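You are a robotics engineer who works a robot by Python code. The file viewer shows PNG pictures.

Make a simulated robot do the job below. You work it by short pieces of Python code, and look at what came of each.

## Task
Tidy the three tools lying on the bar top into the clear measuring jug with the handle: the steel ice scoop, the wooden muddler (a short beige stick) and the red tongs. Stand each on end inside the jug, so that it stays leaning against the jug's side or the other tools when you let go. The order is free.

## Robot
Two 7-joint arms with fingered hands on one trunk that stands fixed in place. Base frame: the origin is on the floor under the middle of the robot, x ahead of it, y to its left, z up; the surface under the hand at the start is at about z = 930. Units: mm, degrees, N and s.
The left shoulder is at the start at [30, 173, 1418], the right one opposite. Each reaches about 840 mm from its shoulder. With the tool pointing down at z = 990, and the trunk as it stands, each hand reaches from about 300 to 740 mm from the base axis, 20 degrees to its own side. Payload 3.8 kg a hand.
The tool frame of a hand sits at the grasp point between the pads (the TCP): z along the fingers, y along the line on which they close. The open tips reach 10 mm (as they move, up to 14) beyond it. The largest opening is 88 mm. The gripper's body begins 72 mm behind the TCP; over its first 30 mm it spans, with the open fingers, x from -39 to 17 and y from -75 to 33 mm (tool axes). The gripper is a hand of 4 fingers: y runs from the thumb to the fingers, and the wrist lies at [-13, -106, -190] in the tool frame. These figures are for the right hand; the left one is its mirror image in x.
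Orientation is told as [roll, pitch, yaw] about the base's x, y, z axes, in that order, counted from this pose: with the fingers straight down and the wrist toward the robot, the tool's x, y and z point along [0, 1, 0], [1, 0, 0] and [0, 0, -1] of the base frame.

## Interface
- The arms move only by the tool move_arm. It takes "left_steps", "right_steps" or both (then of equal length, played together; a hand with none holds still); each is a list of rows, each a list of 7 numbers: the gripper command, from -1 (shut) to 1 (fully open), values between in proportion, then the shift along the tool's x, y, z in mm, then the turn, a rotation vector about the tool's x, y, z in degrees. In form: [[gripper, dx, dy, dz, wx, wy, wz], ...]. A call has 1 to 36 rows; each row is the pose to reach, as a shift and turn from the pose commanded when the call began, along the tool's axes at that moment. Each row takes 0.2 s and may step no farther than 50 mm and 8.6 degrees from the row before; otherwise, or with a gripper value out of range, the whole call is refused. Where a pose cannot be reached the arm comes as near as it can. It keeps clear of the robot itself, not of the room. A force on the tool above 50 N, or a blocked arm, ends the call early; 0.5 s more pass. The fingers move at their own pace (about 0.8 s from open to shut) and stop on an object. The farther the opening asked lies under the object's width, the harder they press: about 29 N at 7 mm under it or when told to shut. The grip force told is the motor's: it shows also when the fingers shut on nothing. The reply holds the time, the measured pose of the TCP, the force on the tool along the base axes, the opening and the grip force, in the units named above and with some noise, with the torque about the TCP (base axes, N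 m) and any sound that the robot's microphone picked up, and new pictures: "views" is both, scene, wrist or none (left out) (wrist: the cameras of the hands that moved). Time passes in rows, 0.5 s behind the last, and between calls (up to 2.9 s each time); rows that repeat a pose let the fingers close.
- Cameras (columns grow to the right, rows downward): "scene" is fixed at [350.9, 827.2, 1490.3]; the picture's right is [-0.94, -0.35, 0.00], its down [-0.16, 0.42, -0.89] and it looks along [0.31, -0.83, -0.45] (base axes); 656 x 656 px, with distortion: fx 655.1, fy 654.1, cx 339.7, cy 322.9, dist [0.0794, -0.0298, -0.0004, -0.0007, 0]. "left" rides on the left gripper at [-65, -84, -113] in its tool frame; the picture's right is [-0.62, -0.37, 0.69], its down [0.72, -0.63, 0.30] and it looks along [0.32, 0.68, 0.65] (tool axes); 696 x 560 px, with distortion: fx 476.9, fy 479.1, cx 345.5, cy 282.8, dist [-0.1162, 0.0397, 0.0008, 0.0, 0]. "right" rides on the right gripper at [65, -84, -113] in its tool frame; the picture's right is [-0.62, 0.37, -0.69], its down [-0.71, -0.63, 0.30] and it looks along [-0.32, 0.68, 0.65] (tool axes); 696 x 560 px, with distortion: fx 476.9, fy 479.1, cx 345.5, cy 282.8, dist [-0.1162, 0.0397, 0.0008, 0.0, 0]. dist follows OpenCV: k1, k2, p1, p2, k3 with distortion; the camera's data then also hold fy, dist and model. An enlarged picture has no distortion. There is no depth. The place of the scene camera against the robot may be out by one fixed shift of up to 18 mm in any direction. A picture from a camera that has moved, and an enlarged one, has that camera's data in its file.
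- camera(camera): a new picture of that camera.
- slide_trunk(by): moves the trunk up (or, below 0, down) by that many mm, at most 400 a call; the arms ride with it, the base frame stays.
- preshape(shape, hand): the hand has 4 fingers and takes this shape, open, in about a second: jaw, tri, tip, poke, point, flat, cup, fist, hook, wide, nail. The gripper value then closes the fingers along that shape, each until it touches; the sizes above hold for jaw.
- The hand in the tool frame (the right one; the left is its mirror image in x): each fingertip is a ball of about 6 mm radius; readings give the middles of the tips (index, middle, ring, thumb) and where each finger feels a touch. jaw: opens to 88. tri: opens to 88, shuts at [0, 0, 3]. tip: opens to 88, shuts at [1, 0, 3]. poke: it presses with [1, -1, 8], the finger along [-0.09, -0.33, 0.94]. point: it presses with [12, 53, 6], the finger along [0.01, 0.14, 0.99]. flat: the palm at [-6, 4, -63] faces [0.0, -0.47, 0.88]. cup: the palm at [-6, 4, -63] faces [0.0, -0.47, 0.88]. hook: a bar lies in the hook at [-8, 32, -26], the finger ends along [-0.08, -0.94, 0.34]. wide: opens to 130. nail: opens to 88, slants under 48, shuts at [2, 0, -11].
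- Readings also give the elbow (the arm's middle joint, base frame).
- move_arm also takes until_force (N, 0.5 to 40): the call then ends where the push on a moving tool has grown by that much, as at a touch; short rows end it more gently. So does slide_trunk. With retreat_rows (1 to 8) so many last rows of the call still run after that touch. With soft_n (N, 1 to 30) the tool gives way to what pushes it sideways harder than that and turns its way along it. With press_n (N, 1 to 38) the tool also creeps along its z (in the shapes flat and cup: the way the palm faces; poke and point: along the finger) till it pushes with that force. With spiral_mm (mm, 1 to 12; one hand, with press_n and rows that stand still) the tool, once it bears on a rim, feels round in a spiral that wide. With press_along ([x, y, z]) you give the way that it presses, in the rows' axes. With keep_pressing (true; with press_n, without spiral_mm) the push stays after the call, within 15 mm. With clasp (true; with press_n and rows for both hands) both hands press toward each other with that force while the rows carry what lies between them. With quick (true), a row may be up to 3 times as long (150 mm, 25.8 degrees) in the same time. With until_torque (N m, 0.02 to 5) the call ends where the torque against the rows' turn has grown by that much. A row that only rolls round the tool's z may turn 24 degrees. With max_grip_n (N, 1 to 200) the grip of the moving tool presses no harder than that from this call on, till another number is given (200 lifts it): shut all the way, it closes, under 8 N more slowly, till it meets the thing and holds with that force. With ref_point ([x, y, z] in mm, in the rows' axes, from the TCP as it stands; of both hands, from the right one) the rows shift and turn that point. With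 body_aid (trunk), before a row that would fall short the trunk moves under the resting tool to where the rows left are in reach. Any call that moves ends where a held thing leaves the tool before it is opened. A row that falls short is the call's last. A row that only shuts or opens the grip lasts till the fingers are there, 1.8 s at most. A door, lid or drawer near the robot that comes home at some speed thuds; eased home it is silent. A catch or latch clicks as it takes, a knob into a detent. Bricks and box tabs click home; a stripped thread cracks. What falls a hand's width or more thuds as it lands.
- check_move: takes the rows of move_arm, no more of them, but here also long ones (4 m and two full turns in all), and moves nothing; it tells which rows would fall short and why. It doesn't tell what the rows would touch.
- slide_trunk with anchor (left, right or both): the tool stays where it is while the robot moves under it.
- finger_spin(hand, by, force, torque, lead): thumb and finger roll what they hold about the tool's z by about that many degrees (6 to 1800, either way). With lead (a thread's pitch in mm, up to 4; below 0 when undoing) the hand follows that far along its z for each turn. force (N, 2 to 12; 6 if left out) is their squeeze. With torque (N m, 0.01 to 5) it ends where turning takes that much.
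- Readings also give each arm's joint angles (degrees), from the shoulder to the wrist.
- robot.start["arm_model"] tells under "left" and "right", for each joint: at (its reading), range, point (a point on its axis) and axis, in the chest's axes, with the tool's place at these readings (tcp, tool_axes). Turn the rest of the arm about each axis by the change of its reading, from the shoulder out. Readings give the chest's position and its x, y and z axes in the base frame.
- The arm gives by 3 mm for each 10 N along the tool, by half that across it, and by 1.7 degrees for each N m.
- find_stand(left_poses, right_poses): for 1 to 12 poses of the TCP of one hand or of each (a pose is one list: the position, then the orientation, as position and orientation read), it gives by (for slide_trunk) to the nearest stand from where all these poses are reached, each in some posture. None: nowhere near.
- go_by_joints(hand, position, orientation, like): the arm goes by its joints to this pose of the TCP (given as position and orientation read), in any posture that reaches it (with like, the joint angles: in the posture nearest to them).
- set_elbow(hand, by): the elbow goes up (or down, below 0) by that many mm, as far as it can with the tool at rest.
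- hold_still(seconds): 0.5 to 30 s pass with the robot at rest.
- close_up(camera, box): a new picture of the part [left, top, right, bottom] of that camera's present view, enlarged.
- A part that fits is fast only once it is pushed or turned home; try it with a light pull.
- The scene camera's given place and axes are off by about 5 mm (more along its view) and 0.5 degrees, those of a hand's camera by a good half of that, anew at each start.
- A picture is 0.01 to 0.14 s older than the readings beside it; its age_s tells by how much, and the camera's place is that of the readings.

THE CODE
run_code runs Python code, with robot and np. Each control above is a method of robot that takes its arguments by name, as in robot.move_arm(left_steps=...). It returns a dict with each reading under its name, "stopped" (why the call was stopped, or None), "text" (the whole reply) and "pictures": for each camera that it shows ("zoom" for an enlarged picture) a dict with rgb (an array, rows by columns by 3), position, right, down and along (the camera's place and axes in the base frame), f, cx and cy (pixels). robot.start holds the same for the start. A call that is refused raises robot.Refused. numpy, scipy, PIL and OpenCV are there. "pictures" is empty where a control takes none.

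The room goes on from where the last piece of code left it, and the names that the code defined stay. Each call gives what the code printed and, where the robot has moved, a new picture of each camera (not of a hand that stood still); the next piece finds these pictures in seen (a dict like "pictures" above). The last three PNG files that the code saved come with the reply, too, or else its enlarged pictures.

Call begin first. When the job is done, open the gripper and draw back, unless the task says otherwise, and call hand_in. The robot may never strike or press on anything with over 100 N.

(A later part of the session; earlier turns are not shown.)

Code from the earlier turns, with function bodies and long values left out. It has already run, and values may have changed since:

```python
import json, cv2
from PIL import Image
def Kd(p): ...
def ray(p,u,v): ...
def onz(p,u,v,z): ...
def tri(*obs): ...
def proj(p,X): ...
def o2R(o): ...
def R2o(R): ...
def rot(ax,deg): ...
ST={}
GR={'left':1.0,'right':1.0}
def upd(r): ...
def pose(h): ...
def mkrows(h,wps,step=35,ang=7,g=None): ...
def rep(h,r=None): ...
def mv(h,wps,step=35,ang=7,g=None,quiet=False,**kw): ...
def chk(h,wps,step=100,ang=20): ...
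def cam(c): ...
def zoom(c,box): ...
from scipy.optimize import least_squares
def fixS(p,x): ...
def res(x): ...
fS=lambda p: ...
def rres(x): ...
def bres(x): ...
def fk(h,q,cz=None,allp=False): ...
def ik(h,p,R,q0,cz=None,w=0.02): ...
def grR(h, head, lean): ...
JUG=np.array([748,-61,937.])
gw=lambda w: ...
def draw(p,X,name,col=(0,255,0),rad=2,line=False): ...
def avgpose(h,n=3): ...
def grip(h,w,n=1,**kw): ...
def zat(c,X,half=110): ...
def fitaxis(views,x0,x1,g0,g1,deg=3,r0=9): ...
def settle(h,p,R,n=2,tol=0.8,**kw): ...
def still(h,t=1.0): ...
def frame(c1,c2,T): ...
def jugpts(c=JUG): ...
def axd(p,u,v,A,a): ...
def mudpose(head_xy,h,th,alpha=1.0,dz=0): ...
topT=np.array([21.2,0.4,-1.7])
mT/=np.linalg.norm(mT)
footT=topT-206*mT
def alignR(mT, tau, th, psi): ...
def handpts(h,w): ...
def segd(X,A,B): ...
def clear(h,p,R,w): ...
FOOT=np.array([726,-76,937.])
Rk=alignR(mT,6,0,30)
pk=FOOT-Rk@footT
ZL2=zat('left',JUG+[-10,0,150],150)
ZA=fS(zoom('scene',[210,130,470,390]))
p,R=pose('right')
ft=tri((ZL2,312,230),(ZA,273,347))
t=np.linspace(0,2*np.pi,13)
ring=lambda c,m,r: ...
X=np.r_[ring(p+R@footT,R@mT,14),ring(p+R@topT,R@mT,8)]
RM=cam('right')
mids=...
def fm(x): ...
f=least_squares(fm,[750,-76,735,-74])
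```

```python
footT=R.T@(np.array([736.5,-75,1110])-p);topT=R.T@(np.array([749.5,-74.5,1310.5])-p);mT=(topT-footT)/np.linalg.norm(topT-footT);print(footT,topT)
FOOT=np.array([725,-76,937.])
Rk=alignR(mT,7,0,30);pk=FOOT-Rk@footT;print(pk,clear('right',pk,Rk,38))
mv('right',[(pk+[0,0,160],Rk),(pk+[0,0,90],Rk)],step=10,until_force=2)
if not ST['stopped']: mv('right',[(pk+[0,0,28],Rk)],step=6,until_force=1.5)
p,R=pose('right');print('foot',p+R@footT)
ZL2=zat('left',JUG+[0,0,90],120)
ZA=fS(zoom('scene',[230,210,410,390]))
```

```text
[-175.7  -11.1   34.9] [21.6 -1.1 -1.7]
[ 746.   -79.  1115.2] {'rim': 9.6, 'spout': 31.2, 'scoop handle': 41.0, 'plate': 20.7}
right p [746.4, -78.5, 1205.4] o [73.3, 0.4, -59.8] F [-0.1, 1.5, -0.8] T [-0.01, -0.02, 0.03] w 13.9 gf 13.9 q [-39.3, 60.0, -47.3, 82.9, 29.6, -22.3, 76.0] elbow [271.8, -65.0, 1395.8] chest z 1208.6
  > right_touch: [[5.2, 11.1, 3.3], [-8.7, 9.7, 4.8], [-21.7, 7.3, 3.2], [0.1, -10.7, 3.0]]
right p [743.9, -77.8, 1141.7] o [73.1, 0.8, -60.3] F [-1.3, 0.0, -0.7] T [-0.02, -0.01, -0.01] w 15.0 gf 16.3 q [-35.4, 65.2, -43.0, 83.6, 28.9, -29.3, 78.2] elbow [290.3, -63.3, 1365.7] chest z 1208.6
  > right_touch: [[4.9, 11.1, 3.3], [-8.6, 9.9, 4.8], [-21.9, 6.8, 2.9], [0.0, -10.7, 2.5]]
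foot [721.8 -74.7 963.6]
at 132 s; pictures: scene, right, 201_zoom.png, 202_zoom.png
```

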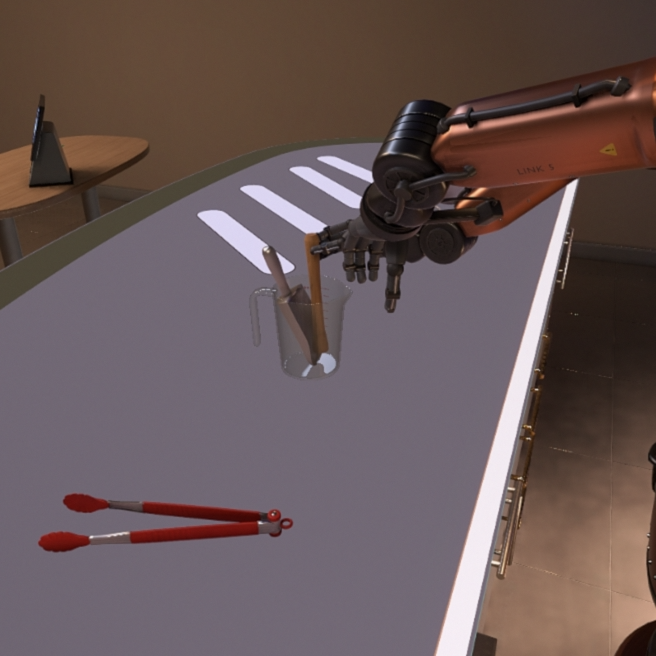

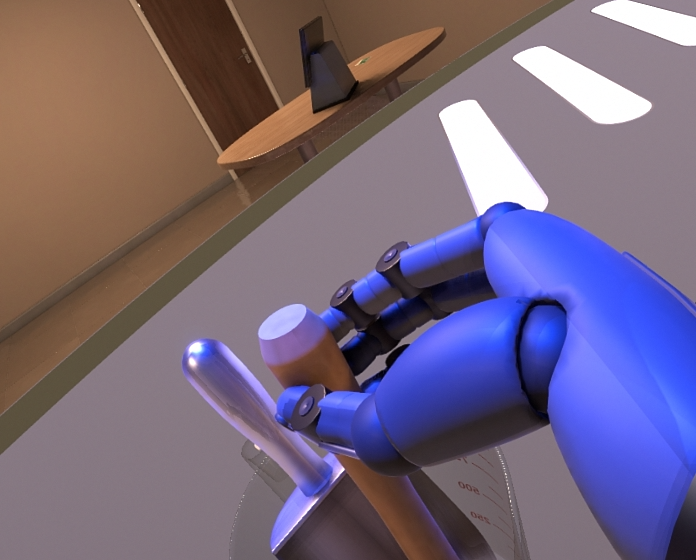

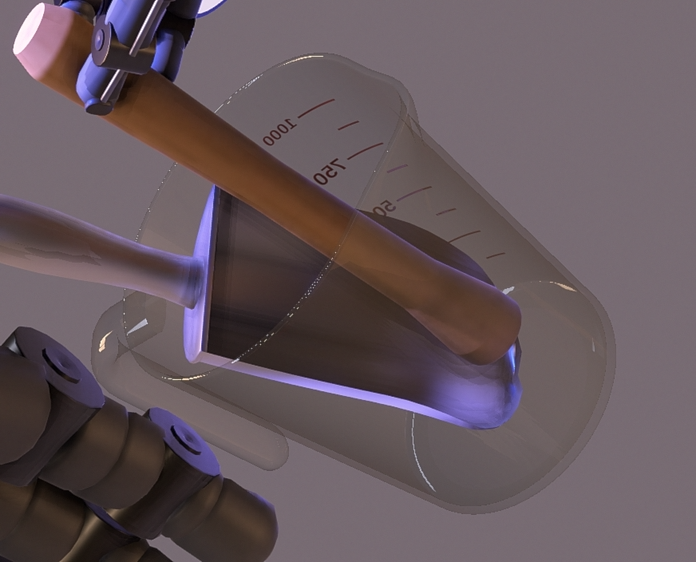

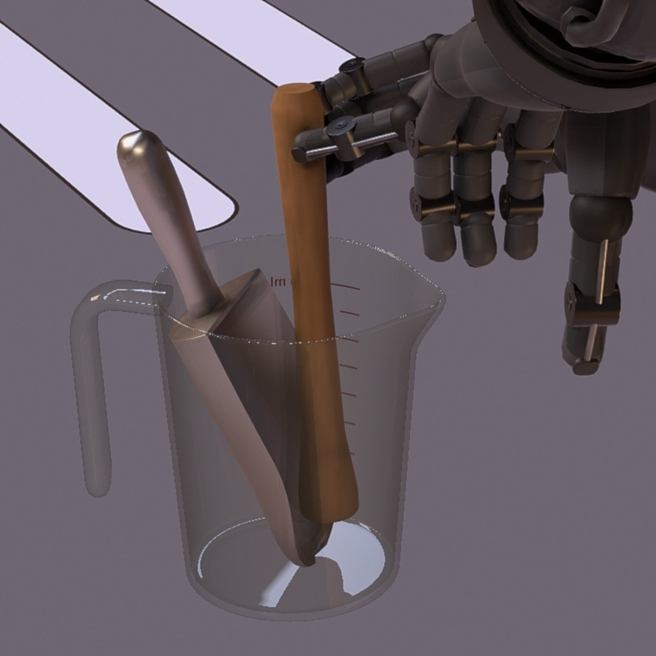

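```python
ft=tri((ZL2,495,324),(ZA,336,510));print(ft)
footT=R.T@(0.5*(ft[0]+p+R@footT)-p) if np.linalg.norm(ft[0]-(p+R@footT))>8 else R.T@(ft[0]-p)
mT=(topT-footT)/np.linalg.norm(topT-footT);print(footT)
Rk=alignR(mT,8,0,30);pk=FOOT-Rk@footT;print(pk,clear('right',pk,Rk,38))
mv('right',[(pk+[0,0,10],Rk)],step=3,until_force=1.5)
if not ST['stopped']: mv('right',[(pk+[0,0,-4],Rk)],step=1.5,until_force=1.2)
still('right',1)
p,R=pose('right');print('foot',p+R@footT)
ZL2=zat('left',JUG+[0,0,90],120)
ZA=fS(zoom('scene',[230,210,410,390]))
```

```text
(array([732.6, -75. , 961. ]), [1.7, 1.7])
[-175.5   -8.3   39.7]
[ 748.6  -79.  1115.6] {'rim': 9.8, 'spout': 33.2, 'scoop handle': 40.0, 'plate': 19.8}
right p [748.3, -80.5, 1127.3] o [71.3, 2.2, -60.8] F [0.2, 0.1, -0.3] T [-0.01, 0.03, 0.01] w 14.9 gf 16.5 q [-34.6, 66.7, -43.1, 81.6, 30.6, -26.5, 77.2] elbow [298.5, -65.6, 1359.4] chest z 1208.6
  > right_touch: [[5.4, 11.2, 3.3], [-9.3, 10.3, 4.0], [-22.4, 5.9, 2.4], [-0.3, -11.3, 2.0]]
STOPPED: stopped in row 6 (right hand): the force on the tool changed by as much as was asked; the commanded pose now lies on the row's line, as far along as the tool got
right p [749.0, -79.1, 1120.5] o [71.2, 2.0, -60.8] F [0.5, 0.2, -0.3] T [0.01, -0.01, 0.0] w 14.0 gf 12.7 q [-34.1, 67.2, -42.7, 81.3, 30.5, -27.0, 77.3] elbow [298.3, -64.0, 1353.7] chest z 1208.6
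  > right_touch: [[3.6, 12.5, 2.7], [-8.9, 10.0, 5.0], [-22.0, 5.5, 3.0], [0.0, -11.9, 2.5]]
meanF [-0.26, 0.04, -0.46] T [0.04, 0.04, 0.03] w 14.2 gf 12.6 tips [[4.1, 13.4, 4.2], [-9.8, 13.8, 4.0], [-22.7, 8.8, 1.0], [0.0, -15.1, 3.5]] touch [[3.3, 11.5, 2.8], [-9.2, 9.0, 4.9], [-22.7, 5.9, 3.9], [-0.5, -11.1, 3.4]]
foot [724.7 -75.6 942.4]
at 136 s; pictures: scene, right, 208_zoom.png, 209_zoom.png
```

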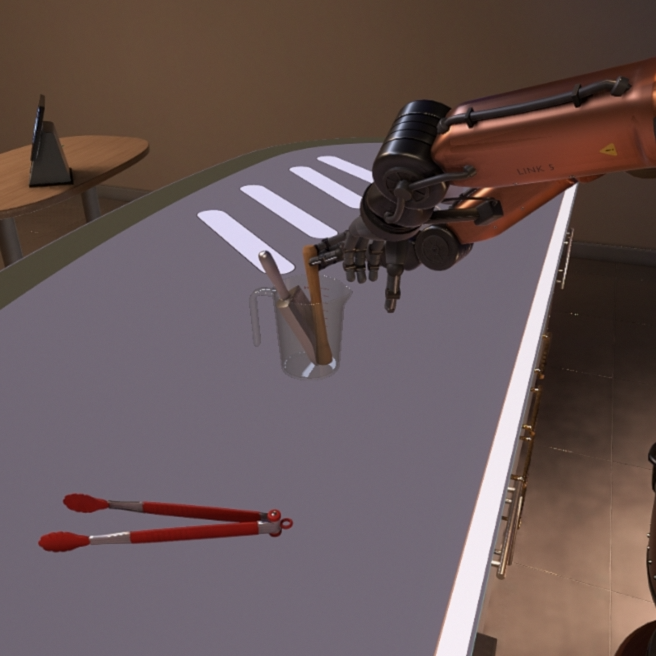

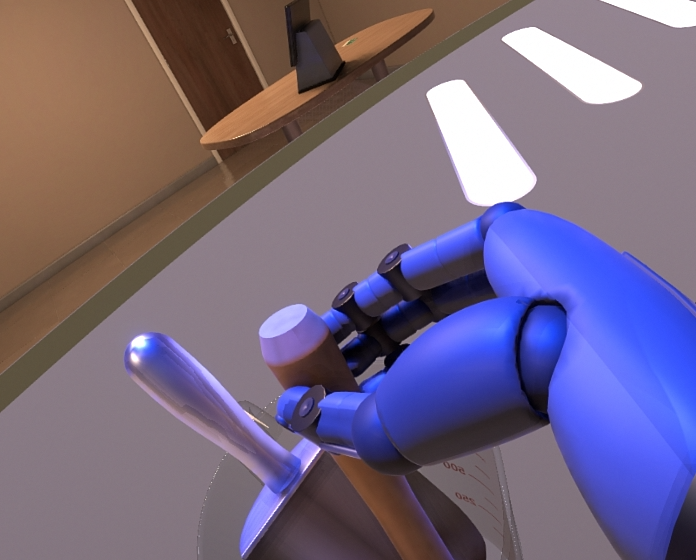

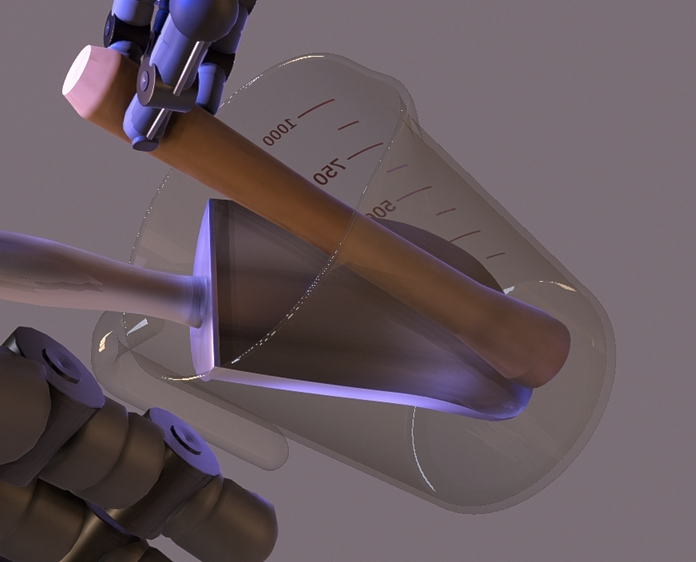

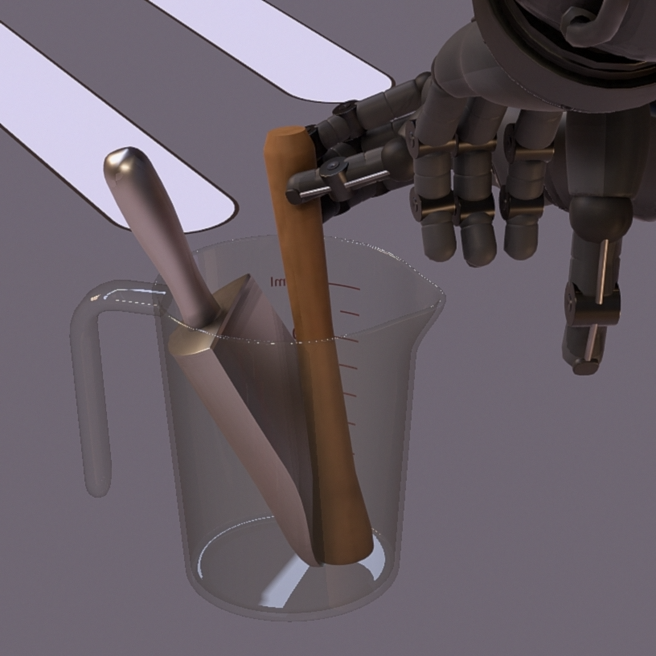

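```python
print('foot',tri((ZL2,547,353),(ZA,348,552)))
k1=tri((ZL2,211,199),(ZA,248,274));k2=tri((ZL2,214,368),(ZA,212,348));print(k1,k2)
print(tri((seen['right'],150,357),(ZA,124,168)))
ZL3=zat('left',JUG+[-5,0,20],60)
ZB=fS(zoom('scene',[265,305,355,395]))
```

```text
foot (array([723.8, -69.4, 942.1]), [0.5, 0.5])
(array([ 777.8,  -86.2, 1069. ]), [0.5, 0.5]) (array([ 763.9,  -15.3, 1065. ]), [0.8, 0.8])
(array([ 812.9,  -38.9, 1131.2]), [1.1, 1.1])
at 136 s; pictures: 212_zoom.png, 213_zoom.png
```

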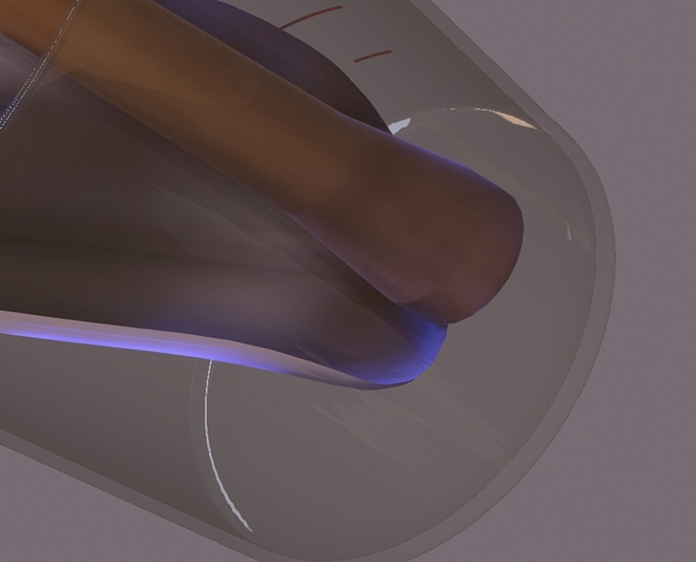

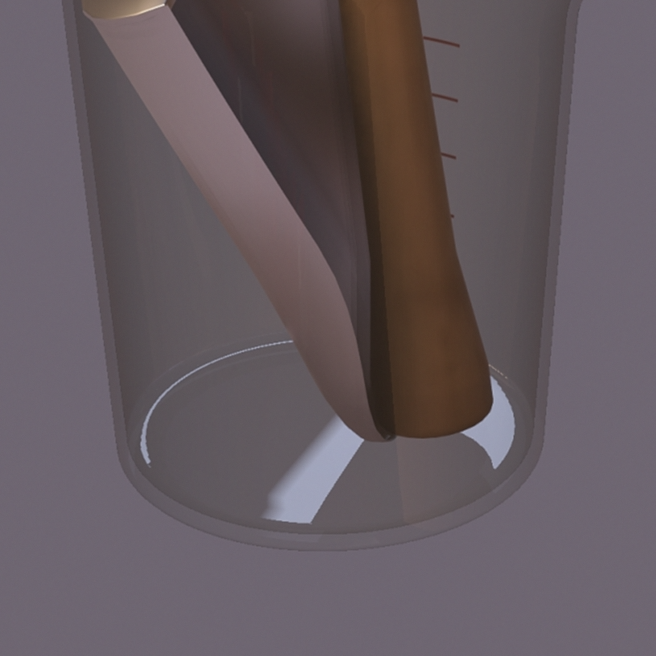

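```python
p,R=pose('right')
footT=R.T@(np.array([724,-70.5,942])-p);mT=(topT-footT)/np.linalg.norm(topT-footT)
Rk=alignR(mT,9,0,30);pk=np.array([721.5,-77,943])-Rk@footT;print(pk,clear('right',pk+[0,0,-6],Rk,38))
mv('right',[(pk,Rk)],step=1.5,ang=0.5,until_force=2)
p,R=pose('right')
mv('right',[(p+[0,0,-8],R)],step=1,until_force=1.2)
still('right',1)
p,R=pose('right');print('foot',p+R@footT)
ZL3=zat('left',JUG+[-5,0,20],60)
ZB=fS(zoom('scene',[265,305,355,395]))
```

```text
[ 748.4  -80.6 1121.7] {'rim': 10.0, 'spout': 34.8, 'scoop handle': 41.2, 'plate': 21.4}
right p [747.8, -81.1, 1122.0] o [69.6, 0.9, -60.4] F [0.5, -0.1, 0.3] T [0.03, 0.05, 0.01] w 14.7 gf 17.2 q [-34.6, 67.1, -43.6, 81.5, 30.3, -25.9, 75.9] elbow [298.5, -61.4, 1357.8] chest z 1208.6
  > right_touch: [[5.1, 11.6, 3.0], [-9.1, 9.7, 4.4], [-22.1, 5.9, 2.8], [-0.5, -10.9, 2.9]]
STOPPED: stopped in row 3 (right hand): the force on the tool changed by as much as was asked; the commanded pose now lies on the row's line, as far along as the tool got
right p [748.8, -80.5, 1120.7] o [69.6, 0.9, -60.4] F [-0.8, 0.8, 0.3] T [0.07, 0.02, -0.04] w 14.7 gf 14.3 q [-34.5, 67.3, -43.6, 81.2, 30.5, -25.8, 75.8] elbow [296.0, -62.1, 1356.1] chest z 1208.6
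  > right_touch: [[3.9, 10.6, 3.5], [-8.6, 9.2, 4.2], [-21.9, 6.1, 1.1], [-0.3, -10.7, 2.8]]
meanF [-0.28, 0.0, 0.0] T [0.03, 0.06, -0.01] w 14.8 gf 15.7 tips [[4.1, 13.9, 3.4], [-9.6, 12.4, 3.2], [-23.3, 8.9, -0.2], [0.9, -14.2, 2.2]] touch [[5.2, 12.5, 2.1], [-8.3, 10.4, 3.3], [-22.7, 5.7, 2.3], [0.1, -10.6, 3.4]]
foot [721.7 -77.6 942. ]
at 140 s; pictures: scene, 218_zoom.png, 219_zoom.png
```

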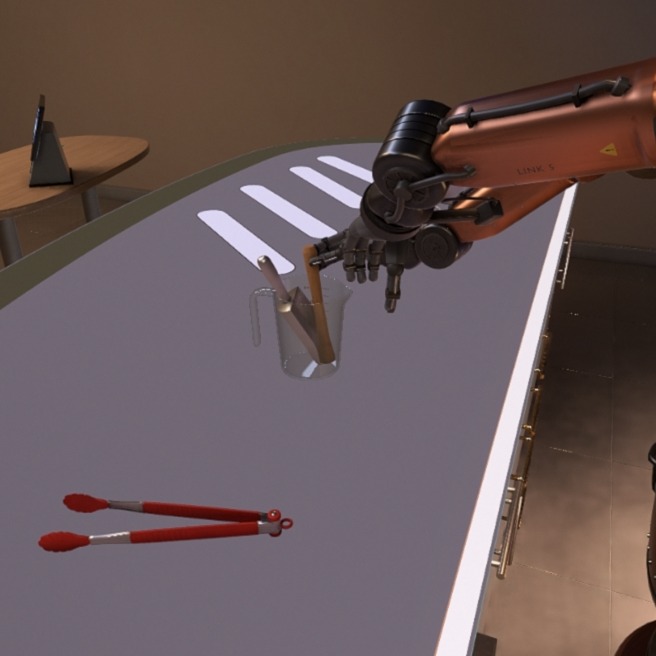

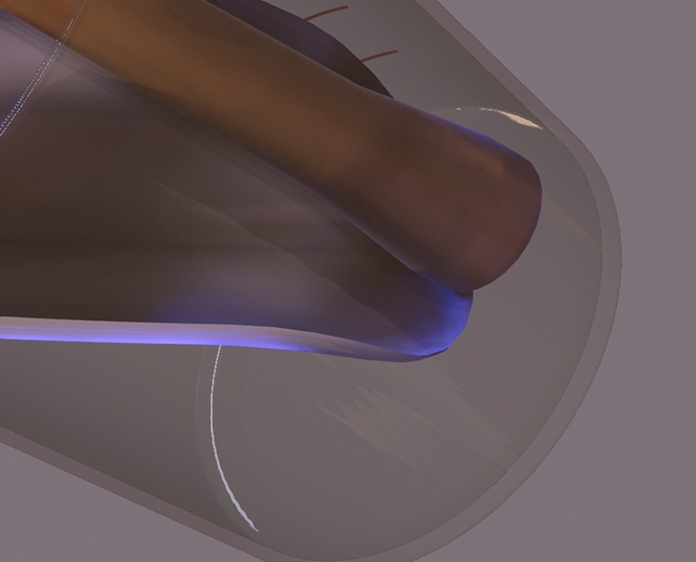

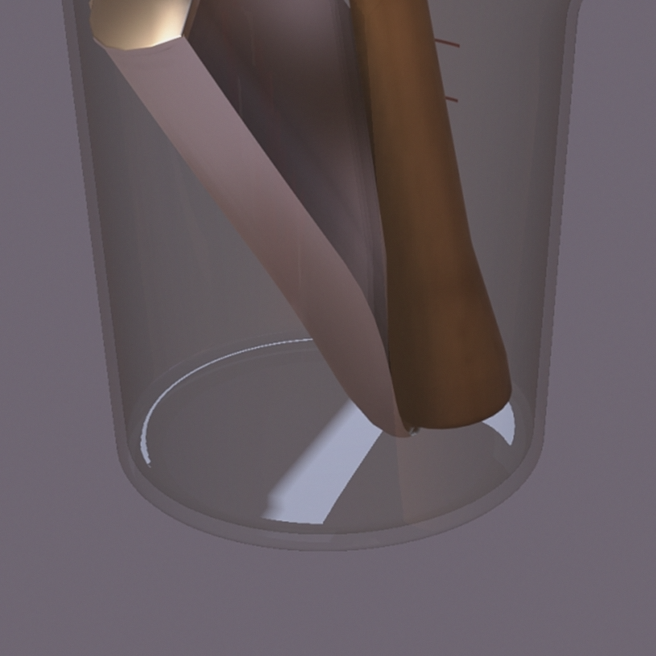

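```python
ZL2=zat('left',JUG+[0,0,110],130)
ZA=fS(zoom('scene',[230,210,410,390]))
RM=cam('right');Image.fromarray(RM['rgb']).save('rm.png');Image.fromarray(ZL2['rgb']).save('a.png');Image.fromarray(ZA['rgb']).save('b.png')
```

```text
at 140 s; pictures: rm.png, a.png, b.png
```

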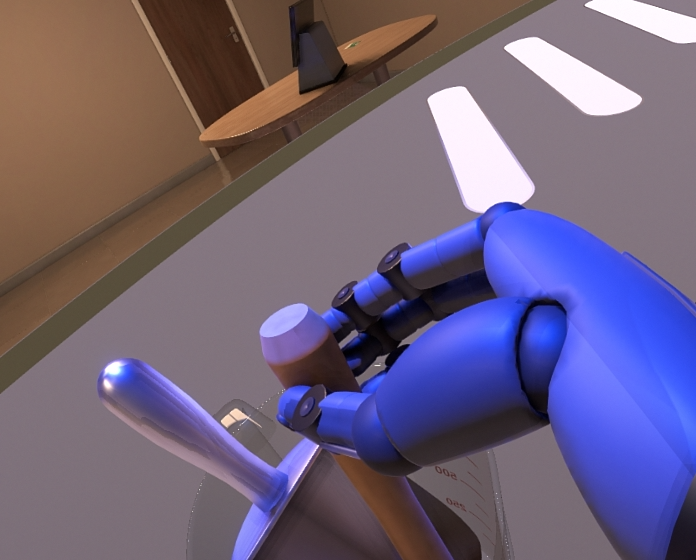

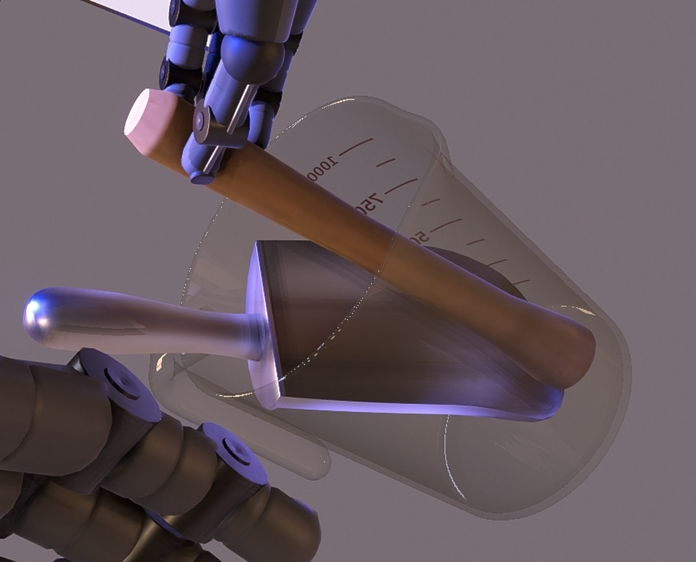

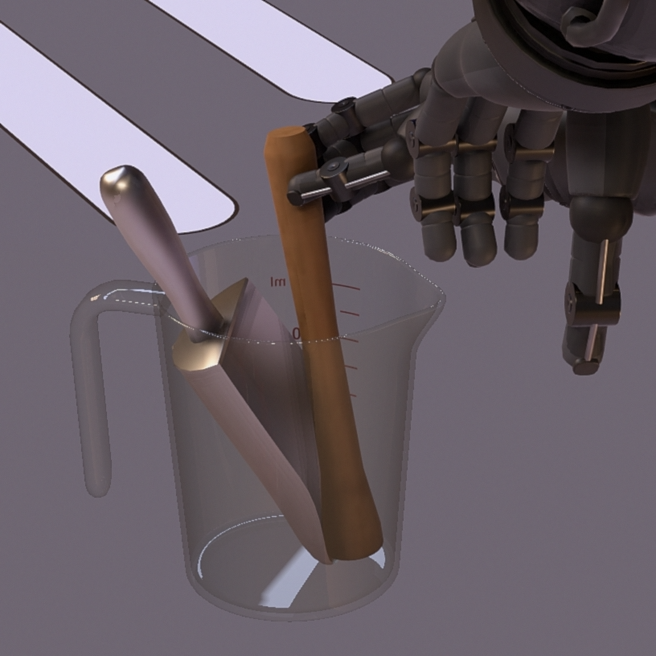

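```python
k1=tri((ZL2,257,241),(ZA,246,278));k2=tri((ZL2,278,398),(ZA,221,363));kH=tri((RM,128,386),(ZA,122,189),(ZL2,55,317));kT=onz(ZA,331,563,937.5);kF=tri((ZL2,573,357),(ZA,357,548))
print(k1,k2,kH,kT,kF,sep='\n')
def scoopmodel(c1,c2,T):
    m,w,d,n,L=frame(c1,c2,T)
    if n[2]>0: n=-n
    ang=np.arcsin(26/L);ax=d*np.cos(ang)-n*np.sin(ang);nb=n*np.cos(ang)+d*np.sin(ang);S=[]
    for sx,hw,top,dep in((0,35.5,0,32),(30,35.5,0,31),(60,35.5,0,31),(85,35,1,30),(102,33,8,29),(116,27,16,28),(127,15,23,27)):
        S.append([m+ax*sx+w*hw*np.cos(t)+nb*(top+(dep-top)*np.sin(t)) for t in np.linspace(0,np.pi,13)])
    return np.array(S)
def plan(items,name='plan.png'):
    im=np.full((700,700,3),255,np.uint8);sc=3.6
    f=lambda X:(int(350-(X[1]-JUG[1])*sc),int(350-(X[0]-JUG[0])*sc))
    cv2.circle(im,(350,350),int(45*sc),(150,150,150),1);cv2.circle(im,(350,350),int(57*sc),(0,0,0),1)
    for kind,X,col in items:
        if kind=='line':
            for i in range(len(X)-1): cv2.line(im,f(X[i]),f(X[i+1]),col,1)
        else: cv2.circle(im,f(X[0]),int(X[1]*sc),col,1)
    Image.fromarray(im).save(name)
SM=scoopmodel(k1[0],k2[0],kT)
p,R=pose('right')
items=[('line',np.r_[x,x[:1]] if i==0 else x,(0,0,255-30*i)) for i,x in enumerate(SM)]+[('c',(kH[0],11),(0,0,255)),('c',(kF[0],14),(200,100,0)),('c',(p+R@topT,11),(200,100,0))]
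plan(items);draw(ZL2,SM.reshape(-1,3),'ov.png')
```

```text
(array([ 776. ,  -79.8, 1070.1]), [0.7, 0.7])
(array([ 757.6,  -10. , 1061.5]), [1.1, 1.1])
(array([ 807.6,  -26.1, 1127.3]), [2.0, 0.8, 1.3])
[730.  -64.  937.5]
(array([722.3, -76.5, 941. ]), [0.8, 0.8])
at 140 s; pictures: plan.png, ov.png
```

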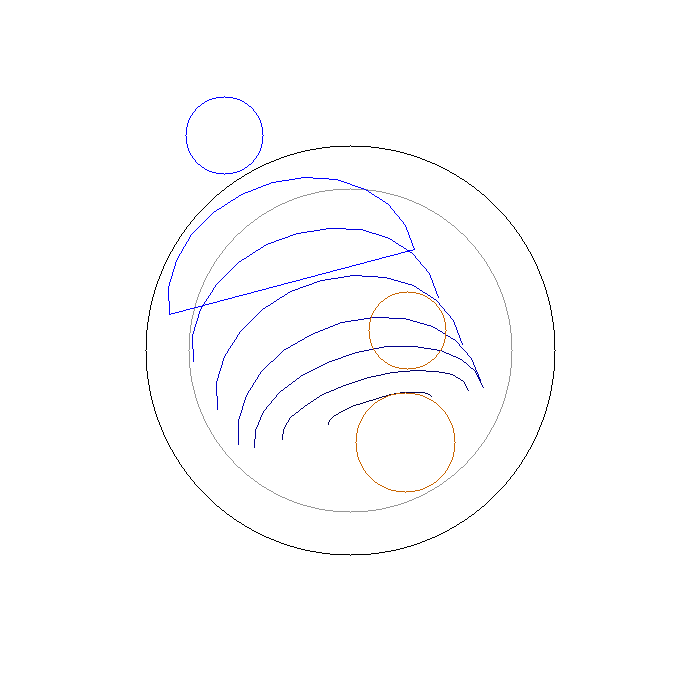

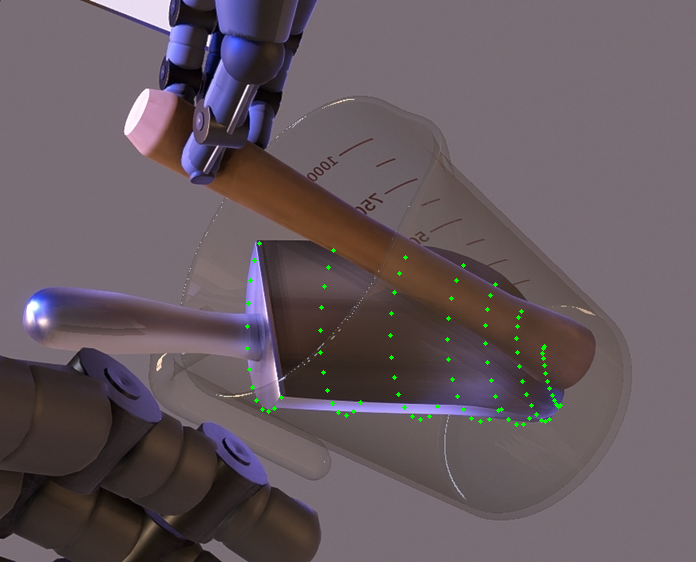

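```python
OBS={'scoop handle':(np.array([779,-42,1062.]),np.array([810,-25,1131.]),11),'plate':(k1[0],k2[0],3)}
p,R=pose('right');F=p+R@footT
W=[]
for tau,th in((12,4),(15,8),(17.5,10)):
    Rk=alignR(mT,tau,th,28);pk=F+[0,0,14*(np.sin(np.radians(tau))-np.sin(np.radians(9)))*0.5]-Rk@footT;W.append((pk,Rk));print(pk,clear('right',pk,Rk,36))
mv('right',W,step=2.5,ang=0.8,until_force=2)
still('right',0.5)
ZL2=zat('left',JUG+[0,0,110],130)
ZA=fS(zoom('scene',[230,210,410,390]))
```

```text
[ 757.8  -78.5 1119.5] {'rim': 14.7, 'spout': 37.8, 'scoop handle': 35.3, 'plate': 26.1}
[ 766.6  -74.6 1117.8] {'rim': 14.0, 'spout': 38.8, 'scoop handle': 25.8, 'plate': 21.0}
[ 773.8  -71.6 1116. ] {'rim': 11.9, 'spout': 40.9, 'scoop handle': 18.1, 'plate': 17.9}
right p [774.4, -71.4, 1116.7] o [60.9, 1.5, -62.9] F [-0.8, 0.3, -0.4] T [0.03, 0.09, 0.03] w 14.7 gf 15.5 q [-39.5, 79.1, -62.4, 67.4, 51.3, -2.6, 68.8] elbow [295.7, -21.7, 1311.6] chest z 1208.6
  > right_touch: [[6.3, 11.1, 3.4], [-8.9, 9.2, 4.6], [-21.8, 5.9, 3.6], [0.8, -10.6, 2.1]]
meanF [-0.19, -0.03, -0.35] T [0.0, 0.02, -0.02] w 14.7 gf 15.5 tips [[6.1, 14.1, 2.7], [-9.0, 13.1, 3.7], [-22.1, 10.3, 0.7], [-0.1, -14.5, 2.0]] touch [[6.2, 11.4, 3.5], [-9.4, 9.9, 4.2], [-22.2, 6.0, 2.8], [-0.1, -10.4, 3.2]]
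at 144 s; pictures: scene, right, 228_zoom.png, 229_zoom.png
```

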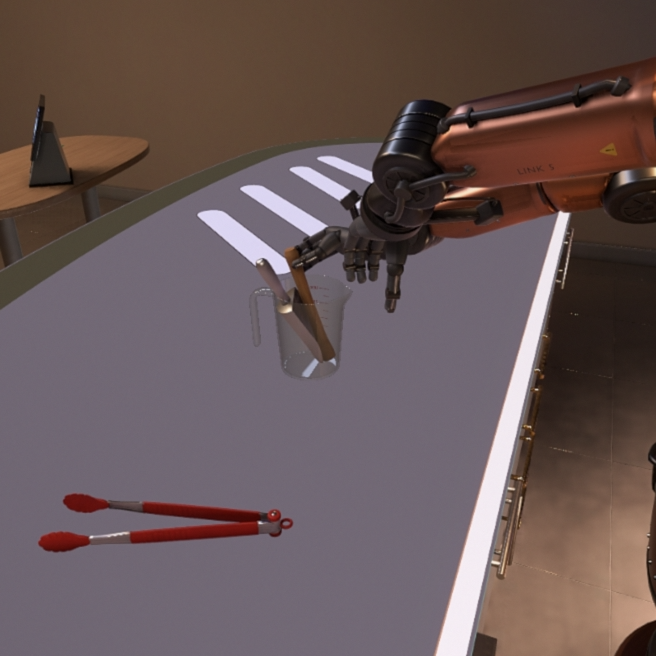

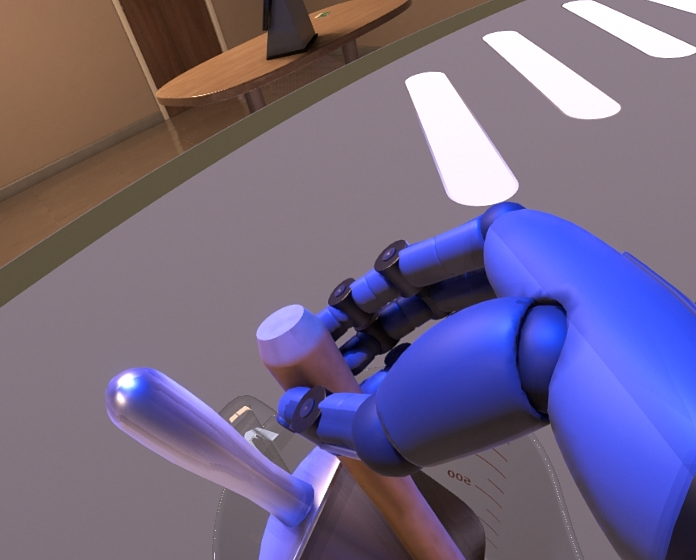

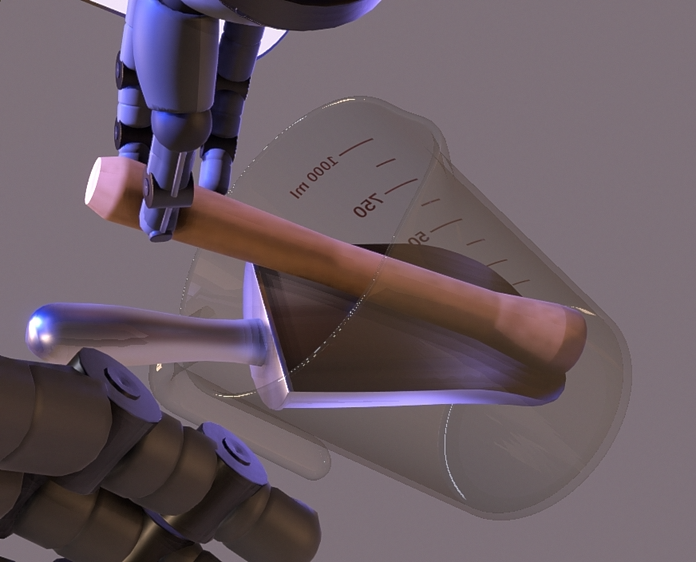

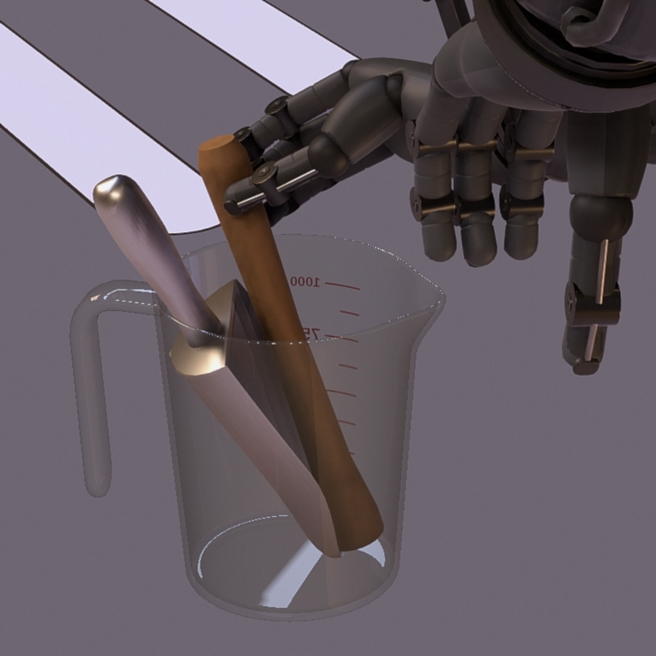

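```python
print(tri((ZL2,291,392),(ZA,226,366)),tri((ZL2,566,340),(ZA,360,537)),onz(ZA,237,281,1069))
p,R=pose('right')
mv('right',[(p+[0,0,-6],R)],step=1,until_force=1.2)
still('right',0.5)
rows=[[gw(w),0,0,0,0,0,0] for w in (15,18,21,24,27,31,36)]
r=upd(robot.move_arm(right_steps=rows));GR['right']=gw(36);rep('right',r)
print([l for l in r['text'].split('\n') if 'sound' in l or 'touch' in l])
still('right',1.5)
ZL2=zat('left',JUG+[0,0,110],130)
ZA=fS(zoom('scene',[230,210,410,390]))
```

```text
(array([ 757. ,  -14.4, 1057.5]), [0.4, 0.4]) (array([724.1, -84. , 943.2]), [1.3, 1.3]) [ 778.6  -76.1 1069. ]
STOPPED: stopped in row 3 (right hand): the force on the tool changed by as much as was asked; the commanded pose now lies on the row's line, as far along as the tool got
right p [773.8, -71.4, 1116.0] o [61.0, 1.4, -62.9] F [0.6, 0.4, 0.1] T [-0.03, 0.03, -0.01] w 14.7 gf 16.3 q [-39.4, 79.3, -62.4, 67.4, 51.4, -2.6, 68.8] elbow [296.7, -21.7, 1310.1] chest z 1208.6
  > right_touch: [[5.9, 10.4, 2.5], [-8.7, 9.6, 4.3], [-21.9, 6.3, 3.0], [0.0, -11.1, 2.9]]
meanF [-0.34, -0.32, -0.3] T [-0.03, 0.06, 0.04] w 14.7 gf 15.2 tips [[6.1, 14.1, 2.7], [-9.0, 13.1, 3.7], [-22.1, 10.3, 0.7], [-0.1, -14.5, 2.0]] touch [[6.2, 11.5, 2.8], [-9.7, 10.1, 3.7], [-21.9, 6.5, 3.7], [0.6, -10.4, 2.3]]
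right p [773.2, -70.7, 1116.7] o [61.1, 1.4, -62.9] F [0.3, -0.3, 0.2] T [0.02, 0.03, 0.01] w 35.6 gf 0.1 q [-39.4, 79.1, -62.1, 67.5, 51.3, -3.0, 68.7] elbow [295.8, -22.0, 1313.5] chest z 1208.6
[]
meanF [-0.16, -0.25, 0.03] T [-0.01, -0.01, -0.02] w 35.7 gf 0.0 tips [[5.1, 23.9, 3.2], [-8.8, 24.1, 2.6], [-23.4, 24.3, 1.0], [0.3, -24.1, 2.5]] touch None
at 149 s; pictures: scene, right, 236_zoom.png, 237_zoom.png
```

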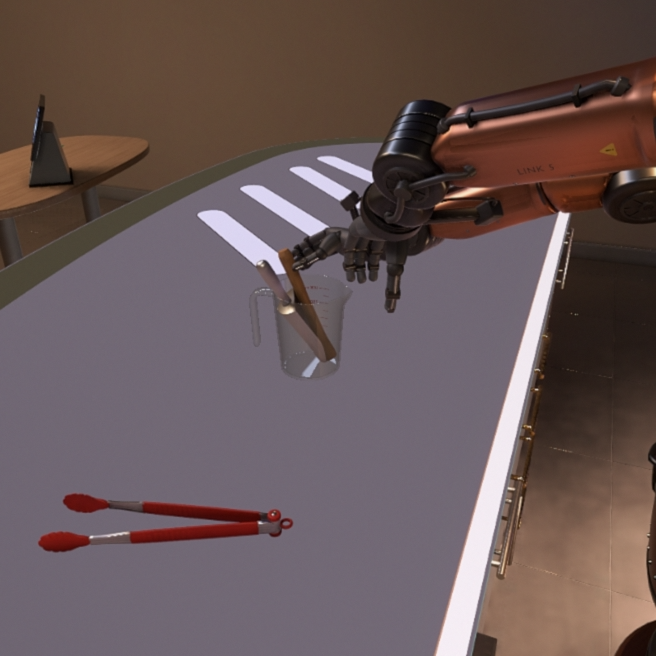

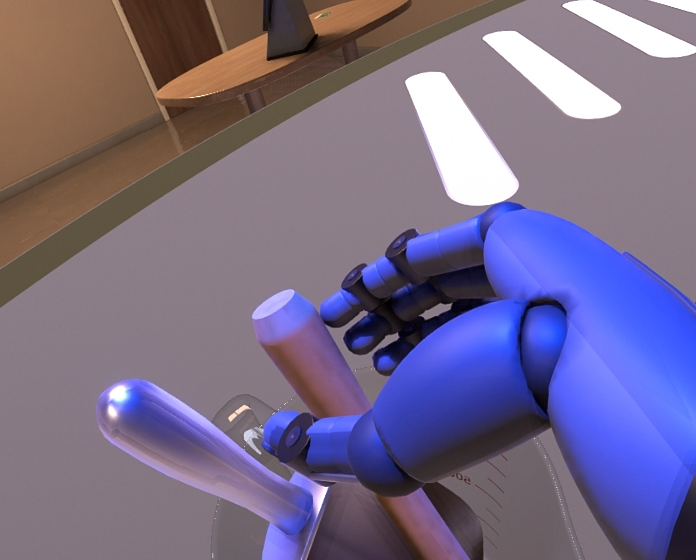

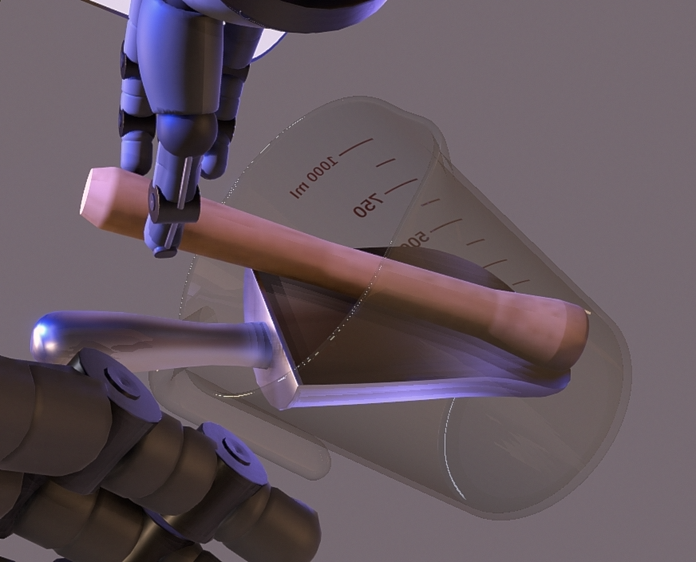

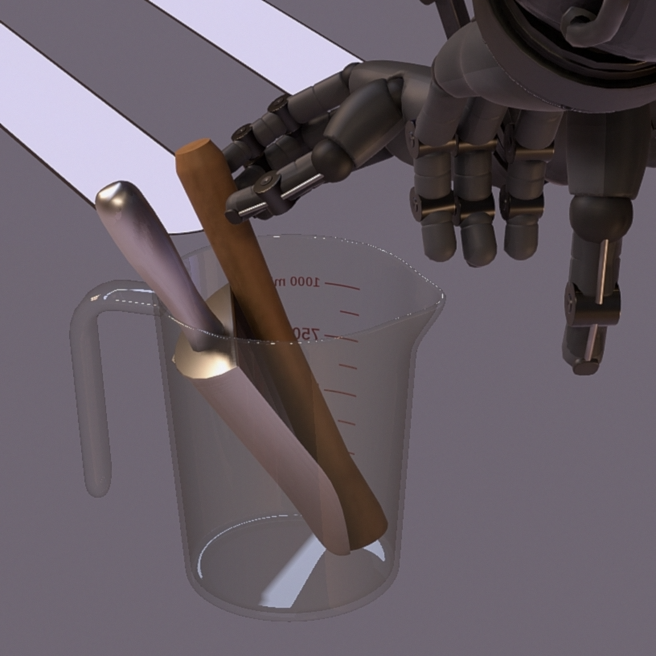

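```python
p,R=pose('right')
mv('right',[(p-40*R[:,2]+[0,0,5],R),(p+[-100,-70,100],R)],step=12)
Rw=o2R([0,0,45])
chk('right',[([600,-230,1230],grR('right',-90,-40)),([590,-230,1220],Rw)])
mv('right',[([600,-230,1230],grR('right',-90,-40)),([590,-230,1220],Rw)],g=gw(60),step=25,ang=6)
upd(robot.hold_still(seconds=2))
ZR=zat('right',JUG+[0,0,110],130)
ZL2=zat('left',JUG+[0,0,110],130)
ZA=fS(zoom('scene',[230,210,410,390]))
```

```text
right p [673.3, -141.0, 1216.3] o [61.1, 1.4, -62.9] F [-0.6, -0.1, 0.3] T [-0.01, -0.01, 0.01] w 35.7 gf 0.0 q [-45.9, 45.6, -52.7, 99.8, 32.2, -15.5, 61.5] elbow [221.3, -100.3, 1460.5] chest z 1208.6
every row is in reach
right fingertips at the last pose, as now bent (base frame): [[604.0, -211.0, 1218.0], [614.0, -221.0, 1218.0], [624.0, -231.0, 1220.0], [574.0, -249.0, 1219.0]]
right p [589.8, -232.0, 1220.6] o [0.1, 0.2, 45.2] F [0.0, -1.0, -0.8] T [-0.02, 0.03, -0.02] w 58.8 gf 0.2 q [41.7, 48.0, 70.7, 68.0, -45.8, 65.3, -30.0] elbow [239.1, -373.9, 1355.0] chest z 1208.6
at 159 s; pictures: scene, right, 244_zoom.png, 246_zoom.png, 247_zoom.png
```

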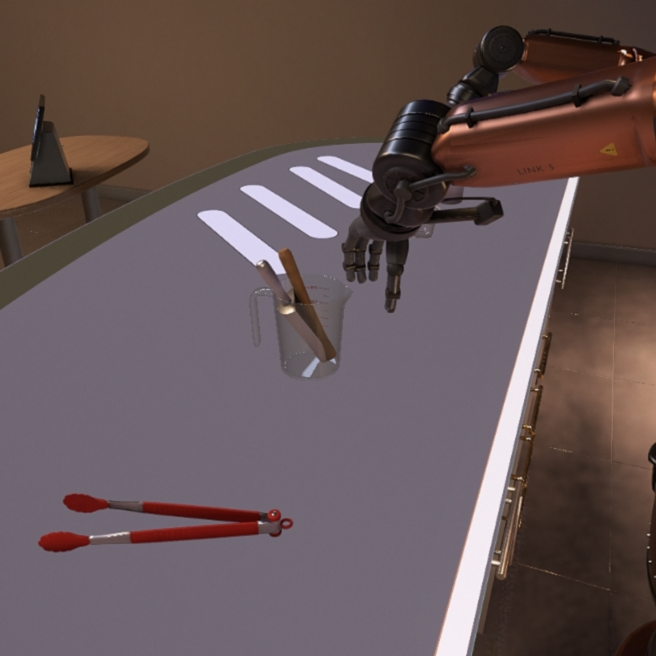

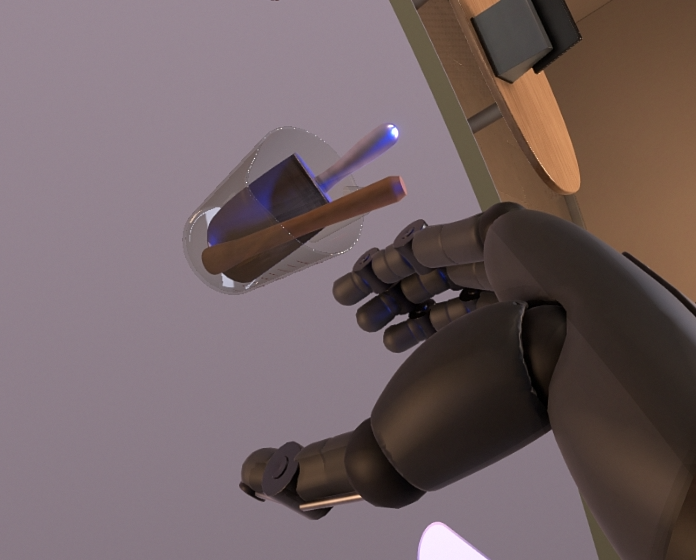

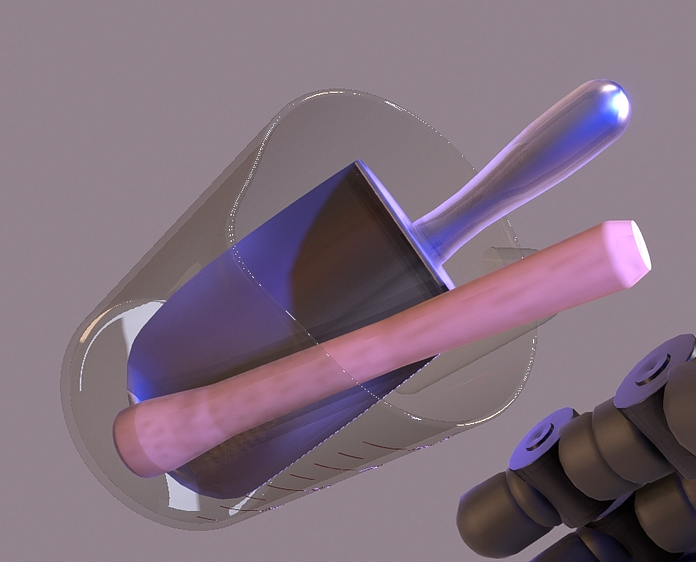

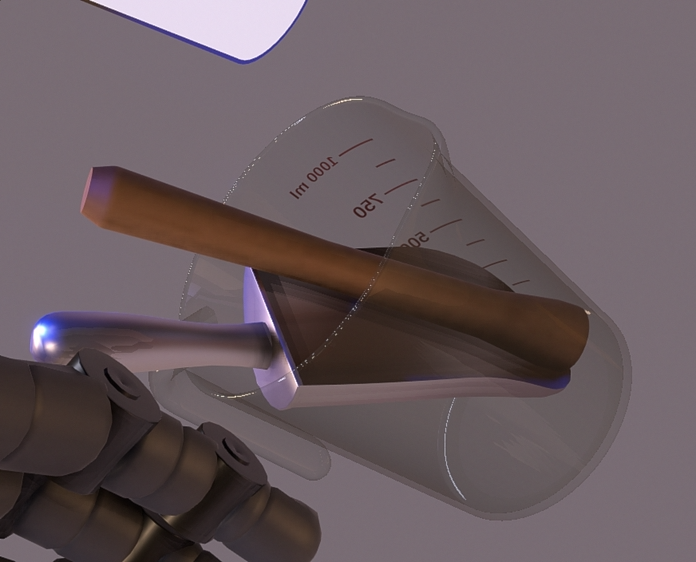

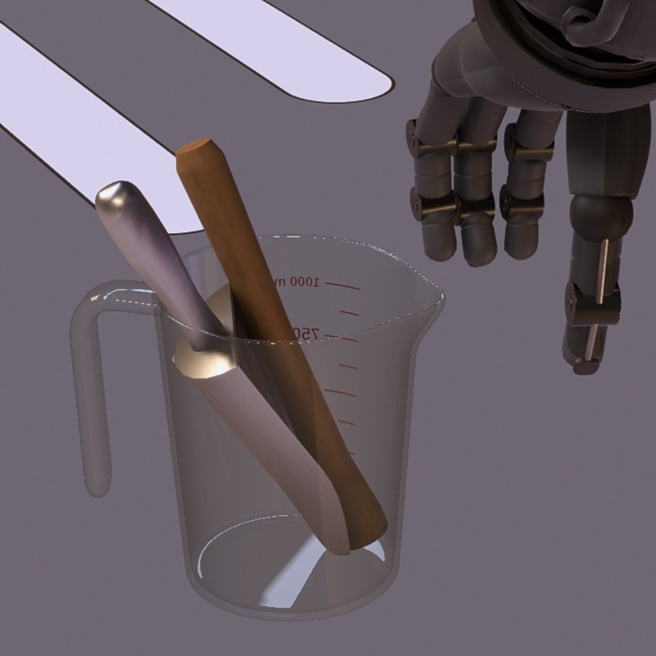

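```python
k2=tri((ZL2,303,385),(ZA,237,367),(ZR,357,162));kH=tri((ZR,598,111),(ZL2,58,339),(ZA,119,203))
mTop=tri((ZR,640,244),(ZL2,87,189),(ZA,193,146));mFoot=tri((ZR,133,440),(ZL2,568,341),(ZA,364,535))
kN=tri((ZR,422,250),(ZL2,268,345),(ZA,212,338))
kT=onz(ZA,349,552,937.5)
k1e=tri((ZR,452,286),(ZL2,254,270))
print(k2,kH,mTop,mFoot,kN,kT,k1e,sep='\n')
e=(k1e[0]-k2[0]);k1n=k2[0]+70.5*e/np.linalg.norm(e);print(k1n)
# left front edge of the scoop
print(tri((ZR,205,268),(ZA,322,463)),tri((ZR,133,350),(ZA,343,505)))
kT=np.array([727.,-79,937.5])
SM=scoopmodel(k1n,k2[0],kT)
def base_items():
    return [('line',np.r_[x,x[:1]] if i==0 else x,(0,0,255-30*i)) for i,x in enumerate(SM)]+[('c',(kH[0],11),(0,0,255)),('c',(mFoot[0],14),(200,100,0)),('c',(mTop[0],11),(200,100,0)),('line',np.array([mFoot[0],mTop[0]]),(200,100,0))]
plan(base_items());draw(ZR,np.r_[SM.reshape(-1,3),jugpts()],'ov.png');draw(ZA,np.r_[SM.reshape(-1,3),jugpts()],'ov2.png')
```

```text
(array([ 751.7,  -16.1, 1056.4]), [0.8, 0.7, 1.4])
(array([ 805. ,  -17.7, 1124.3]), [3.0, 2.2, 0.8])
(array([ 796.9,  -74.4, 1132.3]), [1.5, 1.6, 0.1])
(array([720.4, -81.8, 945.1]), [2.1, 2.3, 0.2])
(array([ 777.2,  -43.1, 1054.7]), [1.2, 1.5, 0.6])
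[725.8 -76.5 937.5]
(array([ 772.9,  -65.5, 1070.3]), [1.5, 1.5])
[ 778.6  -78.9 1074. ]
(array([ 721.2,  -38.1, 1003.3]), [1.8, 1.8]) (array([714.6, -56.4, 970.6]), [6.7, 6.7])
at 159 s; pictures: plan.png, ov.png, ov2.png
```

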